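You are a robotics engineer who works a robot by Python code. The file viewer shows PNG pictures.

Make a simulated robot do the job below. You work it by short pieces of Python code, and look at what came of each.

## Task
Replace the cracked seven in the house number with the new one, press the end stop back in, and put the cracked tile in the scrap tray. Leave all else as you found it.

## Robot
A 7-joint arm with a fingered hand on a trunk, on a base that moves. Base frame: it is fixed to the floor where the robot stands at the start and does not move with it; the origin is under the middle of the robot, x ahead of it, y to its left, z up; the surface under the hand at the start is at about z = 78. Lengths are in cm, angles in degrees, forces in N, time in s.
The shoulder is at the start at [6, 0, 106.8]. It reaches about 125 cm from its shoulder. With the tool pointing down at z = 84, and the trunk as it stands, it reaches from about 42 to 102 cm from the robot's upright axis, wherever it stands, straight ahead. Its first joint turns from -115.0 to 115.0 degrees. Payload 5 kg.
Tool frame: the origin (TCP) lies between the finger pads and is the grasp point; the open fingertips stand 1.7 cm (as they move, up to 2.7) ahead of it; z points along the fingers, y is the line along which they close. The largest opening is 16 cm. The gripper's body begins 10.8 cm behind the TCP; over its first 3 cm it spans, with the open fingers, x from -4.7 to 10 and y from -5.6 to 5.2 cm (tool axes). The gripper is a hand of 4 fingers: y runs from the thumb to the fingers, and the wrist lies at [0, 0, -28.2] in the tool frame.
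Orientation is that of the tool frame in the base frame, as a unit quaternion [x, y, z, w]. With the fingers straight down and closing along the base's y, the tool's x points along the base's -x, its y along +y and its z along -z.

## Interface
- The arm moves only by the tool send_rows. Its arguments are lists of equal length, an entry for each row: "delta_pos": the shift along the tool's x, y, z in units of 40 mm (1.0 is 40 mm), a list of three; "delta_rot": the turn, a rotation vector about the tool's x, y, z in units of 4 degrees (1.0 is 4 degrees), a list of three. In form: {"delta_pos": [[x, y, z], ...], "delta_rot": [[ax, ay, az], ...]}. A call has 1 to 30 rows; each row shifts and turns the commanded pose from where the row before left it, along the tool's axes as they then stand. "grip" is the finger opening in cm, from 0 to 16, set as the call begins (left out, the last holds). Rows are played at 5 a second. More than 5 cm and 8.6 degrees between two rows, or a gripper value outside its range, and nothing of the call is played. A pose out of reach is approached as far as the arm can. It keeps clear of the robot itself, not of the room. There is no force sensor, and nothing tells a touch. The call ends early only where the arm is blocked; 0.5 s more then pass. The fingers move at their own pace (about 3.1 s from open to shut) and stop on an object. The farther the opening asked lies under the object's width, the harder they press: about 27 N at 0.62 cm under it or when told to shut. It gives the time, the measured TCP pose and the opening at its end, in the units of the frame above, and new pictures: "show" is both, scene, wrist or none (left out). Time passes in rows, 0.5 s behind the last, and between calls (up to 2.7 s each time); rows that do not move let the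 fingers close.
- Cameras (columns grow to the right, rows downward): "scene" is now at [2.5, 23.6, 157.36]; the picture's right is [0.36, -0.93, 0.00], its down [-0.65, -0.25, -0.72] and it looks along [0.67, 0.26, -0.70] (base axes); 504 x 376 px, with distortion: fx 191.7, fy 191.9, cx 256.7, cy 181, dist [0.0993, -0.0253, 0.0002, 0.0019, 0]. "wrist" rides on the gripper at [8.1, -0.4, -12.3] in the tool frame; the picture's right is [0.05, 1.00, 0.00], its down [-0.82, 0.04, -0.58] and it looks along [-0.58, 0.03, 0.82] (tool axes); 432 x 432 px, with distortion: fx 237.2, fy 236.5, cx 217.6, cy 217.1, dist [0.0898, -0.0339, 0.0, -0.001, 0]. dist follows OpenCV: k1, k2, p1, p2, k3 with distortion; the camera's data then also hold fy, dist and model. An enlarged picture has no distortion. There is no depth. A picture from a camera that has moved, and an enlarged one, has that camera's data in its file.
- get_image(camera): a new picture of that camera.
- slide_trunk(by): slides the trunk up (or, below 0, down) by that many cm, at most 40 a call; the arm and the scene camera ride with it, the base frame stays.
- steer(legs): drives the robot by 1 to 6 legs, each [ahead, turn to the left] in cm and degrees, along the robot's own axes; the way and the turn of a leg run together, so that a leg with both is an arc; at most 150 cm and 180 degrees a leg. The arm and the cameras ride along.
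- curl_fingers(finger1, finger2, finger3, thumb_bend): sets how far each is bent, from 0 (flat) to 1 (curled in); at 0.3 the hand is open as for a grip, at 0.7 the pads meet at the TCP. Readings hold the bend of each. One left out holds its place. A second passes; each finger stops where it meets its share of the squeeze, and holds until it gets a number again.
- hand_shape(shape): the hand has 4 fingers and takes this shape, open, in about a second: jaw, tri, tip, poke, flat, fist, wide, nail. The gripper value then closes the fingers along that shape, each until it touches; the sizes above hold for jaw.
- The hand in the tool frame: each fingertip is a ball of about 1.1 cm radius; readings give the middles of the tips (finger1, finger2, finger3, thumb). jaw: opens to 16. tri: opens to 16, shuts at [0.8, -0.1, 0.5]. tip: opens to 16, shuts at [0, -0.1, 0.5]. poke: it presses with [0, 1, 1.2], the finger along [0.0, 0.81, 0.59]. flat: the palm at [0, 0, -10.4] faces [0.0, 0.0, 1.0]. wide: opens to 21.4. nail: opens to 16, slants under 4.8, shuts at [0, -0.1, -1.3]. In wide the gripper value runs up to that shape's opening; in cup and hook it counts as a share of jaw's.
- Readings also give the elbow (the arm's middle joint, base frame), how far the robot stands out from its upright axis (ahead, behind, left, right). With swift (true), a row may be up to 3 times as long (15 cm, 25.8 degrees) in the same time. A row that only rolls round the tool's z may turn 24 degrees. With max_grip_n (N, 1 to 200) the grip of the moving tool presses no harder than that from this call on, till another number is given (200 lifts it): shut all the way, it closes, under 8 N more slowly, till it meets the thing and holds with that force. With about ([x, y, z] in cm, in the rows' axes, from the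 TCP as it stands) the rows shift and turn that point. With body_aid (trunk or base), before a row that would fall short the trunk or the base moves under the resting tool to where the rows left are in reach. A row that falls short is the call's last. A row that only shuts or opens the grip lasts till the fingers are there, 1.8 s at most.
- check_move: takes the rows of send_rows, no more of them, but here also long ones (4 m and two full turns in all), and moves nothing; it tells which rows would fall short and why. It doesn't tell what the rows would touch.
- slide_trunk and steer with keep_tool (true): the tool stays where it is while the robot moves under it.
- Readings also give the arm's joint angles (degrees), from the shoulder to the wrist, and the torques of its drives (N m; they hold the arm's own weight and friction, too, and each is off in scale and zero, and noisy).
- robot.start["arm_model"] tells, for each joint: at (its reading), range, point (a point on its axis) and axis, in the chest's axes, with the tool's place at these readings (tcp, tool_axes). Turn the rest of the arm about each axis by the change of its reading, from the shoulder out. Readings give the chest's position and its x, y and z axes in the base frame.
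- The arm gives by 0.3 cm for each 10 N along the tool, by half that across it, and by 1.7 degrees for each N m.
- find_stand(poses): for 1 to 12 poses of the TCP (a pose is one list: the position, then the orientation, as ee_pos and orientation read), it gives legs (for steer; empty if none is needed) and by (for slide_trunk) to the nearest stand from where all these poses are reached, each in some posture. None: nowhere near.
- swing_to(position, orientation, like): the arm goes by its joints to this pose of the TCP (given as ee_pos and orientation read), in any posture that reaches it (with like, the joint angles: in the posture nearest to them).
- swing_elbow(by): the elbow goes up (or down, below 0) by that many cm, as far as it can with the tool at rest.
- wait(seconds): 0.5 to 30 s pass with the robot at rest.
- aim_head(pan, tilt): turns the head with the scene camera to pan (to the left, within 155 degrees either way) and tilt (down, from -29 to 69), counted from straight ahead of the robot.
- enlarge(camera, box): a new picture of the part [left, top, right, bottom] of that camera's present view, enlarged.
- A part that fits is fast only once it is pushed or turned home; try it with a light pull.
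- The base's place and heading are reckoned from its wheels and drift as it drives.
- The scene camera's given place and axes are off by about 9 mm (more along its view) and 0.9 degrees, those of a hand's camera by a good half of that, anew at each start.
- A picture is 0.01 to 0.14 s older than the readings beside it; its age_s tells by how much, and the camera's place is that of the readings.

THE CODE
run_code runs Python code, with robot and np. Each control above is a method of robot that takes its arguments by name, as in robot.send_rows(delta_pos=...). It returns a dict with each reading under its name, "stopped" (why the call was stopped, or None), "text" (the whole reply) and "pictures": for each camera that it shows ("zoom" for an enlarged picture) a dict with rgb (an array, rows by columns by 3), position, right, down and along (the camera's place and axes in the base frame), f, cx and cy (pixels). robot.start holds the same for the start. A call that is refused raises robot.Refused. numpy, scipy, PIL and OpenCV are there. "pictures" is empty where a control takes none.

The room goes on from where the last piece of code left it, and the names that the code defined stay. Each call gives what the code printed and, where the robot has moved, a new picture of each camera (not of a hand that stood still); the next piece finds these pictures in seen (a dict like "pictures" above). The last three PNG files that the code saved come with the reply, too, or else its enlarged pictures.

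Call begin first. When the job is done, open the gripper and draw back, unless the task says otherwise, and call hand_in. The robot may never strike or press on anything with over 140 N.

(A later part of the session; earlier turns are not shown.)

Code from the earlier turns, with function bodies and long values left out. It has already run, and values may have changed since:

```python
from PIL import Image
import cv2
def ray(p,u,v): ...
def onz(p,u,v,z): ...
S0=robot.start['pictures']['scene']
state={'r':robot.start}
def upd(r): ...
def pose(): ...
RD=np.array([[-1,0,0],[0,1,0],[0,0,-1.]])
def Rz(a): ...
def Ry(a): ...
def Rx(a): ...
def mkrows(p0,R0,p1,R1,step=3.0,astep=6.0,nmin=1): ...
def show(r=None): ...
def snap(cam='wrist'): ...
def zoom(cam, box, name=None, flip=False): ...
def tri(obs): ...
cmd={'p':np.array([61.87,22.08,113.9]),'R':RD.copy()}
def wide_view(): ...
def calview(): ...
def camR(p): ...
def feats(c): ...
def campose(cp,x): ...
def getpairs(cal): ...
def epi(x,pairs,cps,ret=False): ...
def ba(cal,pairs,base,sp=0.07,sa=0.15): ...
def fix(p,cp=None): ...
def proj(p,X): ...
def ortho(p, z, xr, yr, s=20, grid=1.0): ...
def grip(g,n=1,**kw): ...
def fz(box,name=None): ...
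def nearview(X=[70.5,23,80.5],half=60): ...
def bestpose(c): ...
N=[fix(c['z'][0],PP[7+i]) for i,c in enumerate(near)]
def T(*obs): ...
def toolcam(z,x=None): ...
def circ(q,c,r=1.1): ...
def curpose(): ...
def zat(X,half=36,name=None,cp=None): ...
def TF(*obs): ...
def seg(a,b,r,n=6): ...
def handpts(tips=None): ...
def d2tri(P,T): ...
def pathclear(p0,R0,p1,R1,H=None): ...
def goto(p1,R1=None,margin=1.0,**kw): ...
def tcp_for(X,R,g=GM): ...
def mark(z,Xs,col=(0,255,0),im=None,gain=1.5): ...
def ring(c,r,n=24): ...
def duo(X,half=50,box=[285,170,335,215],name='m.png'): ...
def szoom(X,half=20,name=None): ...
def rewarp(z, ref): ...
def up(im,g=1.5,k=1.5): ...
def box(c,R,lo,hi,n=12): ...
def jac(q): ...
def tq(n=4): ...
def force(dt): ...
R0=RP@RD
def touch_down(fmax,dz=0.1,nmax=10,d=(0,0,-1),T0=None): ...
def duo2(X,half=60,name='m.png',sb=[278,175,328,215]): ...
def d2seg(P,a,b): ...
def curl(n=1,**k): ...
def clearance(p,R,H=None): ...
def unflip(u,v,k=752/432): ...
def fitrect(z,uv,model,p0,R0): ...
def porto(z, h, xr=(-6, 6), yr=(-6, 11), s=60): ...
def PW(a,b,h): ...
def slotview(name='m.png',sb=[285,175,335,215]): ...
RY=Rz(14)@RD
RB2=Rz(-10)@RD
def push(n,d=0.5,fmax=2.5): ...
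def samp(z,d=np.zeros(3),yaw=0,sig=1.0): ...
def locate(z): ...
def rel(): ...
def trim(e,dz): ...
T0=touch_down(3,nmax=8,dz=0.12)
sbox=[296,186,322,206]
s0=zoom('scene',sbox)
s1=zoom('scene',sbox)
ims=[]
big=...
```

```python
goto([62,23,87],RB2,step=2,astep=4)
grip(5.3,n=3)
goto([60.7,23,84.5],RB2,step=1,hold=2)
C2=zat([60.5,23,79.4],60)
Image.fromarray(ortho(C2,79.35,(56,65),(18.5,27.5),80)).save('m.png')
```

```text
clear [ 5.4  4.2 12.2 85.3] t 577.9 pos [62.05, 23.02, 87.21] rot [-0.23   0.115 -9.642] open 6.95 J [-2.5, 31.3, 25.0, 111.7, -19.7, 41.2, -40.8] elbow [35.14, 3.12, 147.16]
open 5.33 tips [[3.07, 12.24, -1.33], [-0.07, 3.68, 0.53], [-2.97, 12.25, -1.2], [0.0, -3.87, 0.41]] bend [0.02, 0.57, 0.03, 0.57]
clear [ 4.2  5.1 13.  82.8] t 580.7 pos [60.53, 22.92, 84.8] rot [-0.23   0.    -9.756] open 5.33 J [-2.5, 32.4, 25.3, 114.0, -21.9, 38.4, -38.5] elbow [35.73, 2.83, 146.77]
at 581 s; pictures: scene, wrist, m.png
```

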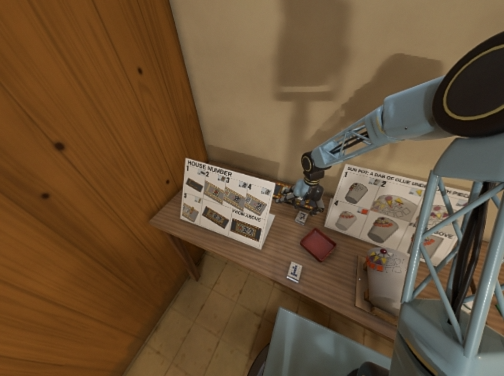

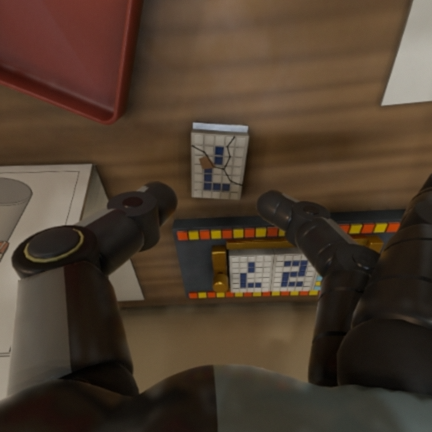

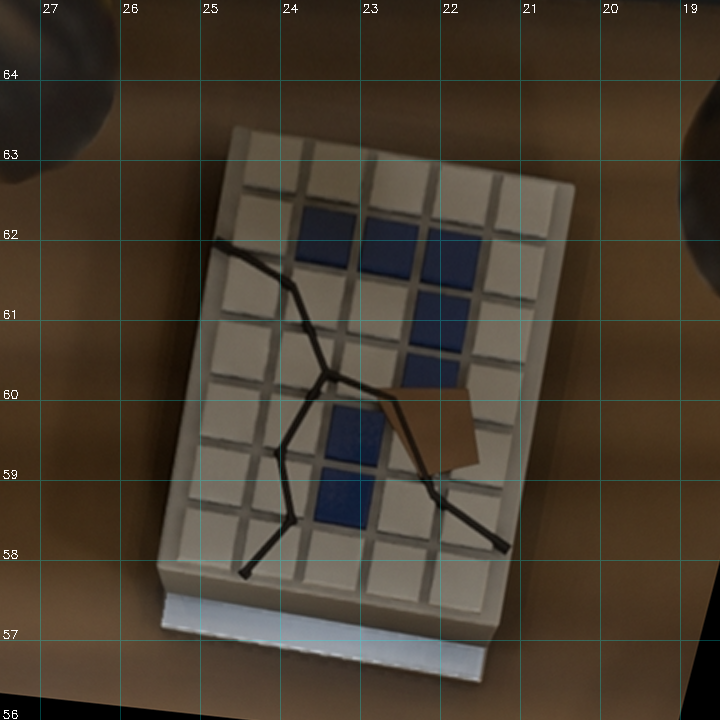

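```python
goto([60.4,22.97,81.5],RB2,step=0.8)
goto([60.4,22.97,80.1],RB2,step=0.3,hold=1)
T0=touch_down(1.3,nmax=6)
goto(cmd['p']+[0,0,0.14],step=0.1,hold=1)
r=grip(3.7,n=6,max_grip_n=10)
goto(cmd['p']+[0,0,1.0],step=0.2)
goto(cmd['p']+[0,-0.3,4.0],step=0.7)
goto([55,19,85.5],RD,step=1.5,astep=4)
goto([49.0,14.1,85],RY,step=1.5,astep=4)
goto([49.0,14.1,82.6],RY,step=0.6,hold=1)
z=duo([48.9,14,80],100,[295,215,345,265])
```

```text
clear [ 3.6  4.2 14.2 79.8] t 582.0 pos [60.47, 22.87, 81.74] rot [-0.23   0.    -9.756] open 5.33 J [-3.9, 34.9, 23.6, 114.7, -23.6, 35.2, -37.0] elbow [37.56, 3.84, 145.67]
clear [ 2.3  3.7 14.5 78.4] t 583.5 pos [60.25, 22.84, 80.27] rot [-0.23   0.    -9.756] open 5.33 J [-4.6, 36.0, 22.8, 115.0, -24.4, 33.7, -36.2] elbow [38.67, 4.32, 144.67]
[60.4  22.97 80.  ] err [-0.06  -0.141  0.264] F [-0.024  0.027 -0.294]
[60.4  22.97 79.9 ] err [-0.113 -0.066  0.16 ] F [-0.345  0.126  0.124]
[60.4  22.97 79.8 ] err [-0.061 -0.088  0.165] F [ 0.078  0.027 -0.348]
[60.4  22.97 79.7 ] err [-0.044 -0.067  0.219] F [ 0.007 -0.062 -0.303]
[60.4  22.97 79.6 ] err [ 0.017 -0.097  0.279] F [-0.206  0.183 -0.474]
[60.4  22.97 79.5 ] err [-0.173 -0.065  0.265] F [ 0.405 -0.117  1.262]
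clear [ 1.7  3.6 14.5 77.8] t 595.8 pos [60.3, 22.95, 79.96] rot [-0.115  0.    -9.756] open 5.27 J [-4.8, 36.5, 22.5, 114.8, -24.6, 33.3, -36.1] elbow [38.52, 4.29, 144.59]
open 4.0 tips [[3.01, 10.19, 0.22], [-0.03, 3.02, 0.54], [-2.95, 9.83, 0.28], [-0.02, -3.3, 0.42]] bend [0.19, 0.61, 0.24, 0.6]
clear [ 1.4  3.8 14.8 78. ] t 599.4 pos [60.31, 22.76, 80.98] rot [-0.23   0.    -9.756] open 4.0 J [-4.4, 35.6, 23.0, 114.9, -24.1, 34.3, -36.5] elbow [38.2, 3.98, 144.77]
clear [ 2.1  4.1 14.8 79.1] t 601.0 pos [60.31, 22.5, 84.83] rot [-0.115  0.115 -9.642] open 4.0 J [-2.3, 32.0, 25.2, 114.6, -21.8, 38.0, -38.7] elbow [35.51, 3.11, 146.96]
clear [ 5.1  5.3 15.1 83. ] t 602.5 pos [54.88, 18.94, 85.7] rot [ 0.     0.115 -0.115] open 4.0 J [3.4, 26.8, 28.9, 123.6, -22.2, 34.7, -48.4] elbow [31.96, 0.55, 149.67]
clear [ 7.4  6.6 21.1 83.3] t 604.1 pos [48.9, 13.95, 85.36] rot [ 0.     0.115 13.895] open 4.0 J [11.3, 22.0, 32.9, 133.9, -24.3, 29.5, -62.7] elbow [28.34, -2.23, 151.43]
clear [10.8  8.7 26.3 80.9] t 605.3 pos [49.06, 13.89, 82.89] rot [ 0.     0.115 13.781] open 4.0 J [8.5, 24.8, 30.0, 134.2, -27.5, 26.7, -59.7] elbow [30.81, -1.6, 150.52]
pose err [ 0.042 -0.116  0.228] [-0.005  0.071 -0.16 ] tq [0.25, -20.42, 2.47, -8.54, -0.31, -0.06, -0.24]
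at 605 s; pictures: scene, wrist, m.png
```

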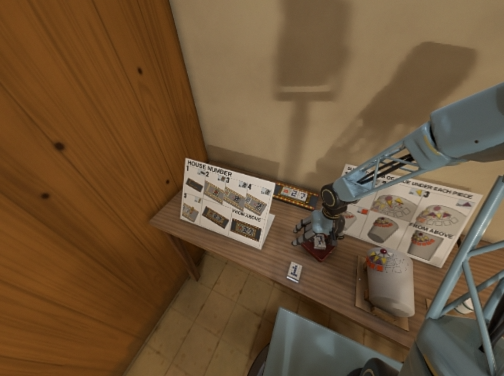

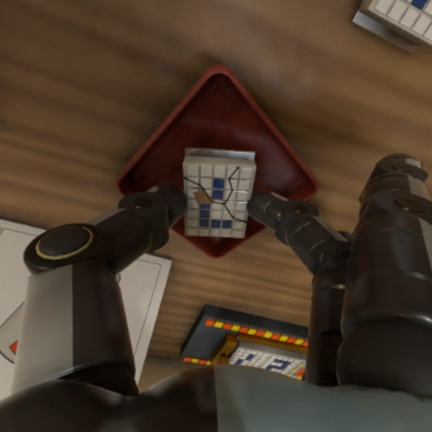

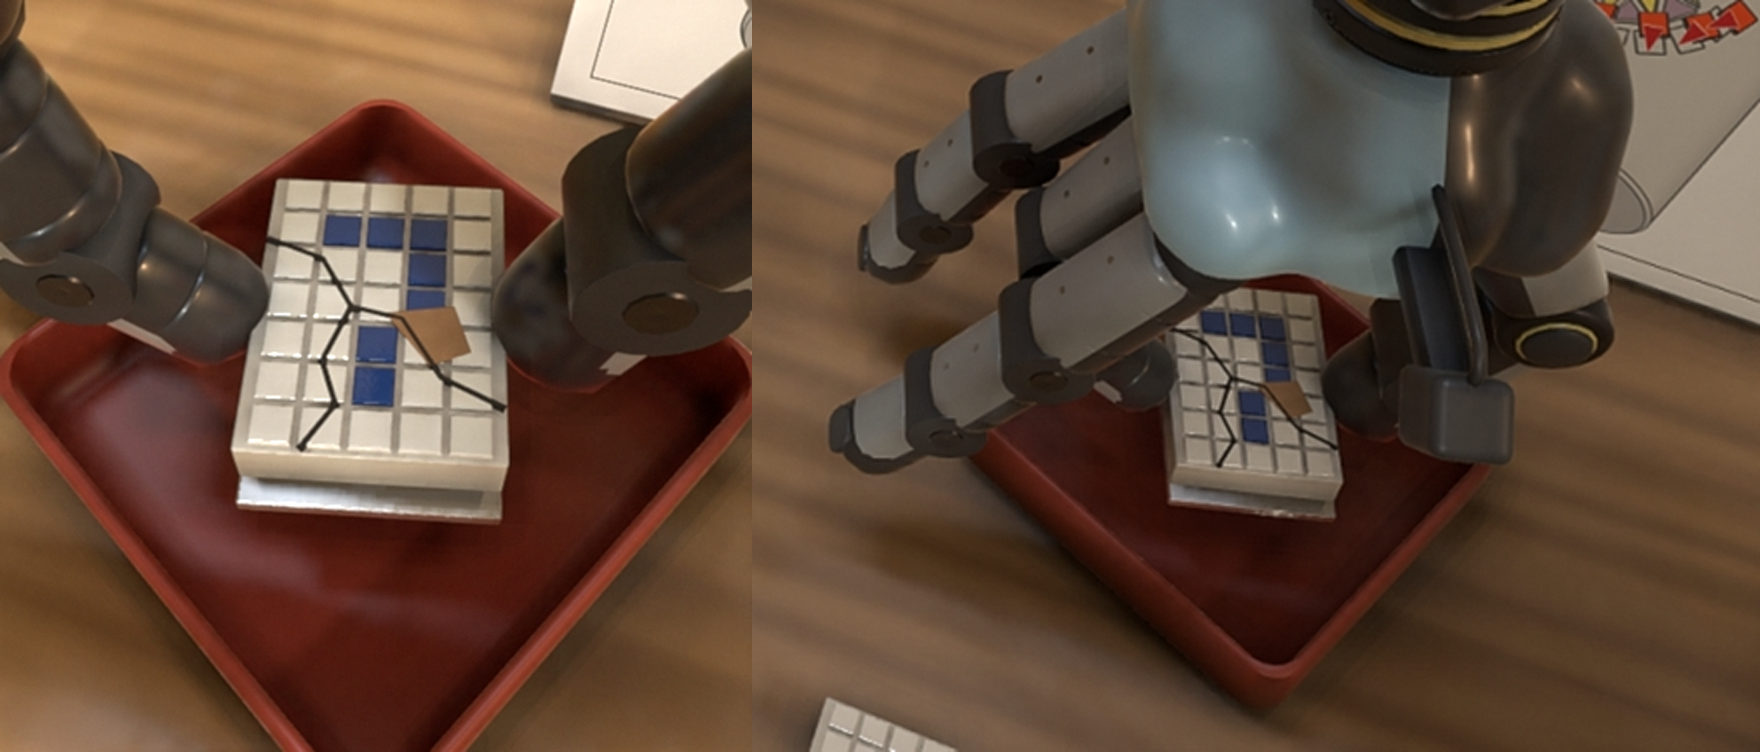

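```python
goto([48.97,14.2,80.45],RY,step=0.3,hold=1)
T0=touch_down(1.3,nmax=7)
goto(cmd['p']+[0,0,0.1],step=0.1)
grip(4.9,n=5)
goto(cmd['p']+[0,0,3],step=0.5)
goto([48,15,96],RY,step=2.5)
goto([50,15,116],RD,step=3,astep=4)
grip(16,n=12,max_grip_n=200)
goto([50,10,120],RD,step=3,hold=2)
a=zoom('scene',[262,175,332,227]); b=zoom('scene',[270,215,350,290]); s=snap('scene')
Image.fromarray(np.hstack([cv2.resize(q['rgb'],None,fx=1.8,fy=1.8,interpolation=cv2.INTER_CUBIC) for q in (a,b)])).save('m.png')
A_=cv2.resize(S0['rgb'][140:330,160:480],None,fx=3,fy=3,interpolation=cv2.INTER_CUBIC); B_=cv2.resize(s['rgb'][140:330,160:480],None,fx=3,fy=3,interpolation=cv2.INTER_CUBIC)
Image.fromarray(np.hstack([B_,cv2.addWeighted(A_,.5,255-B_,.5,0)])).save('m2.png')
```

```text
clear [10.3  8.1 26.3 78.7] t 607.2 pos [48.98, 14.21, 80.79] rot [ 0.     0.115 13.781] open 4.0 J [5.9, 27.1, 27.2, 134.4, -30.2, 24.2, -57.1] elbow [32.43, -0.67, 149.18]
[48.97 14.2  80.35] err [-0.01  -0.024  0.384] F [-0.091  0.066 -0.657]
[48.97 14.2  80.25] err [-0.108 -0.147  0.291] F [ 0.267 -0.266 -0.158]
[48.97 14.2  80.15] err [-0.099 -0.139  0.342] F [ 0.114 -0.195 -0.711]
[48.97 14.2  80.05] err [-0.084 -0.082  0.275] F [-0.011 -0.172  0.113]
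[48.97 14.2  79.95] err [-0.08  -0.073  0.326] F [ 0.23   0.059 -0.365]
[48.97 14.2  79.85] err [-0.074 -0.098  0.385] F [ 0.443 -0.391  1.605]
clear [10.2  7.9 26.3 78.1] t 618.4 pos [48.87, 14.07, 80.29] rot [ 0.     0.115 13.781] open 4.0 J [5.4, 27.6, 26.6, 134.5, -30.8, 23.5, -56.6] elbow [32.12, -0.52, 149.24]
open 4.9 tips [[2.99, 10.56, -0.02], [-0.03, 3.74, 0.56], [-3.06, 9.8, 0.34], [0.02, -3.61, 0.47]] bend [0.17, 0.57, 0.24, 0.58]
clear [10.   7.9 26.3 78.3] t 622.1 pos [48.91, 14.15, 83.19] rot [ 0.     0.115 13.895] open 4.97 J [8.6, 24.4, 30.3, 134.2, -27.1, 27.0, -59.9] elbow [30.23, -1.47, 150.77]
clear [ 6.7  9.2 26.4 81.9] t 623.8 pos [48.07, 15.12, 96.17] rot [ 0.     0.115 13.781] open 4.97 J [19.2, 9.3, 41.7, 130.8, -9.1, 42.5, -75.1] elbow [17.48, -0.8, 155.66]
clear [ 6.8 16.8 25.8 95.3] t 625.8 pos [49.97, 14.89, 116.24] rot [ 0.229 -0.115  0.115] open 4.97 J [21.8, -3.8, 38.5, 113.6, 2.7, 69.2, -74.6] elbow [7.1, 2.43, 157.04]
open 16.02 tips [[3.05, 12.38, -1.53], [-0.04, 8.99, 0.7], [-2.96, 12.51, -1.52], [0.01, -9.26, 0.38]] bend [0.01, 0.3, 0.01, 0.3]
clear [ 14.1  25.5  25.8 114.4] t 631.2 pos [50.06, 9.87, 120.32] rot [0.229 0.    0.229] open 16.02 J [24.1, -6.6, 33.4, 111.1, 4.0, 74.4, -82.2] elbow [4.9, 2.95, 156.72]
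at 631 s; pictures: scene, wrist, m.png, m2.png
```

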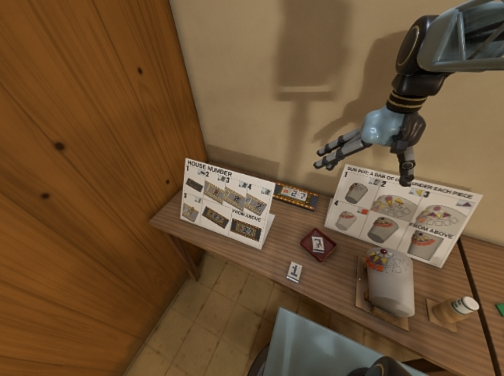

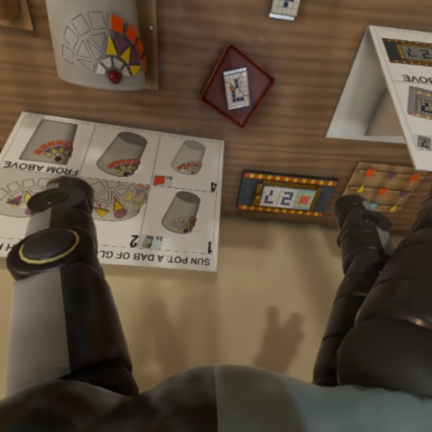

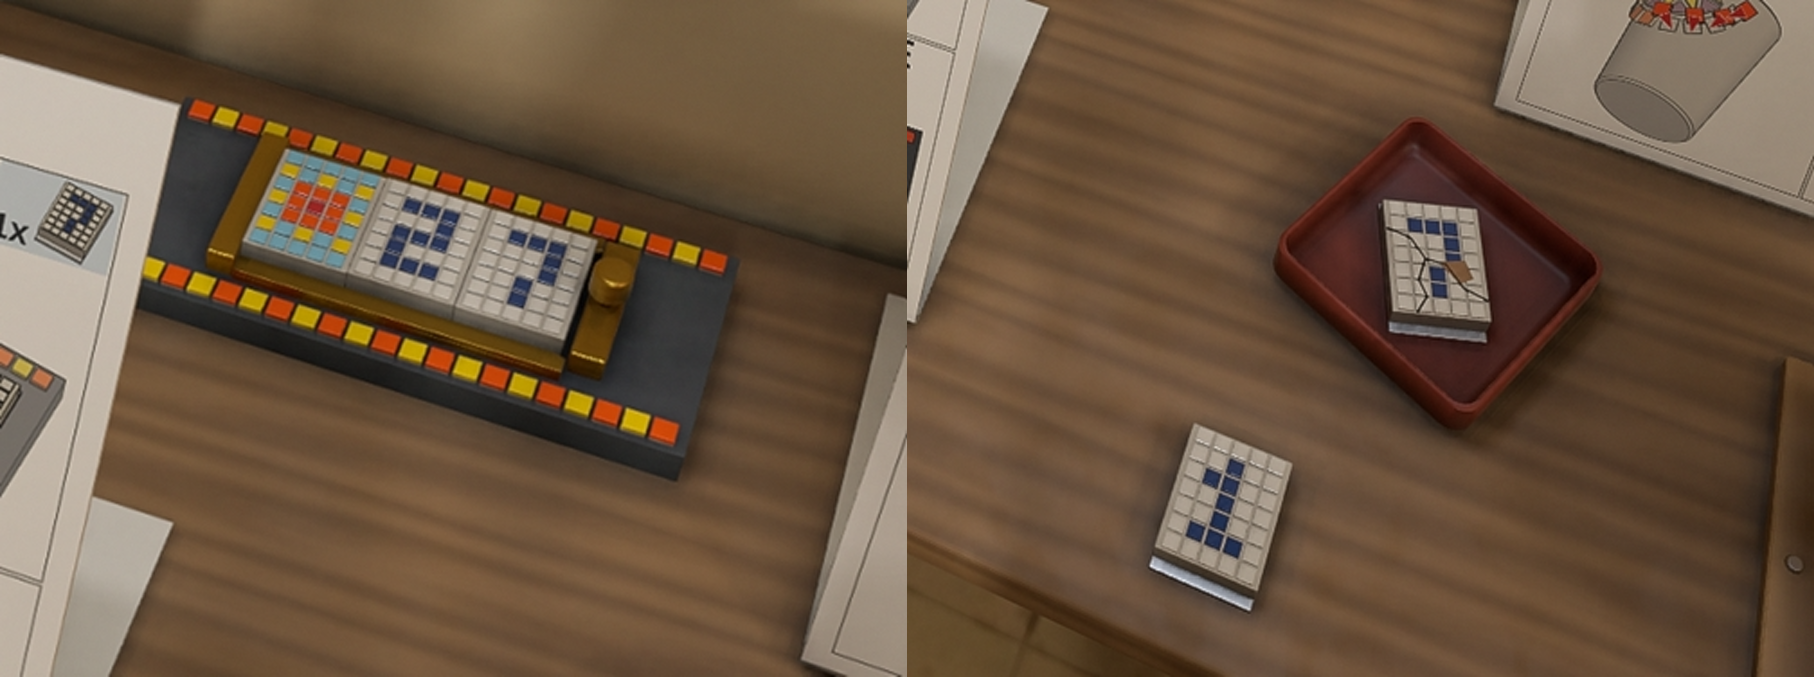

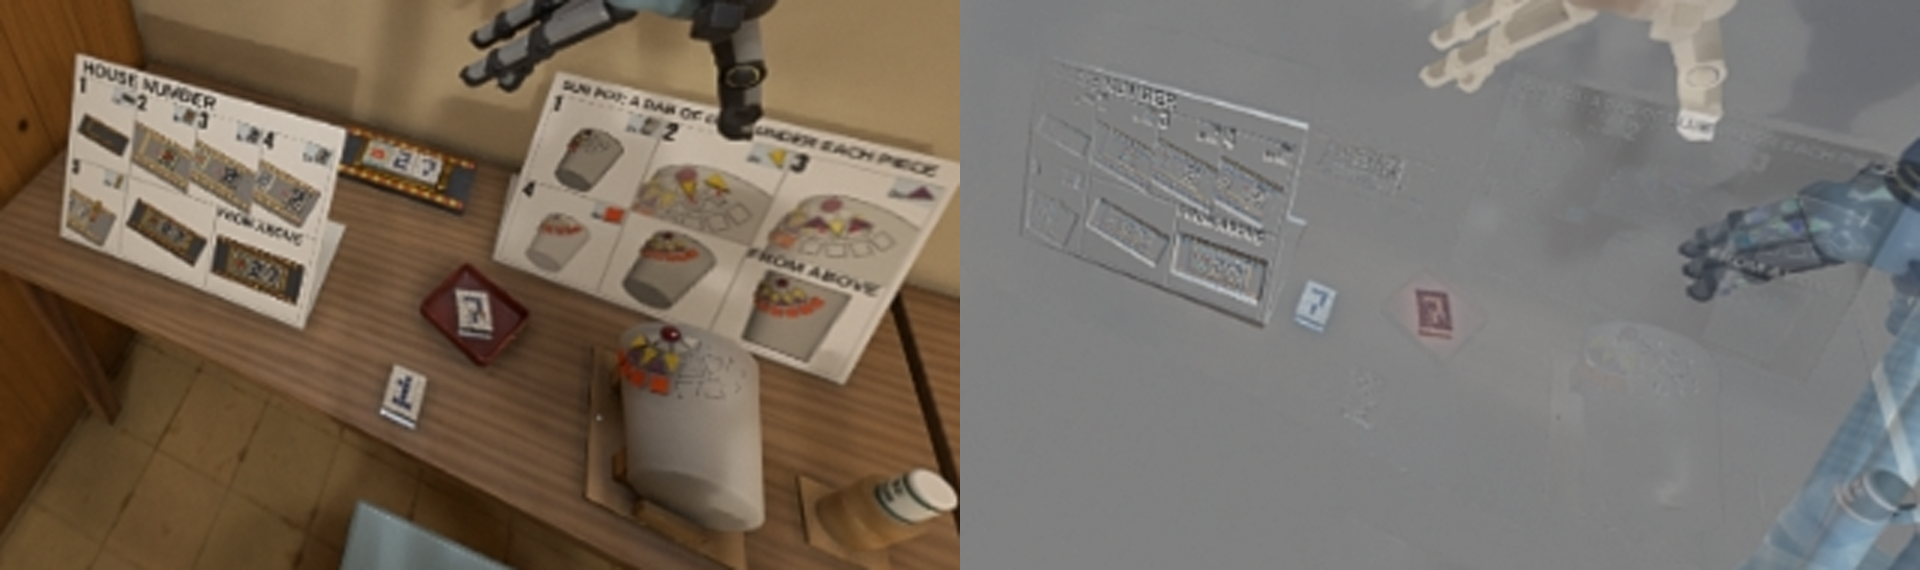

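Request:
hand_in()

```text
Handed in.
```

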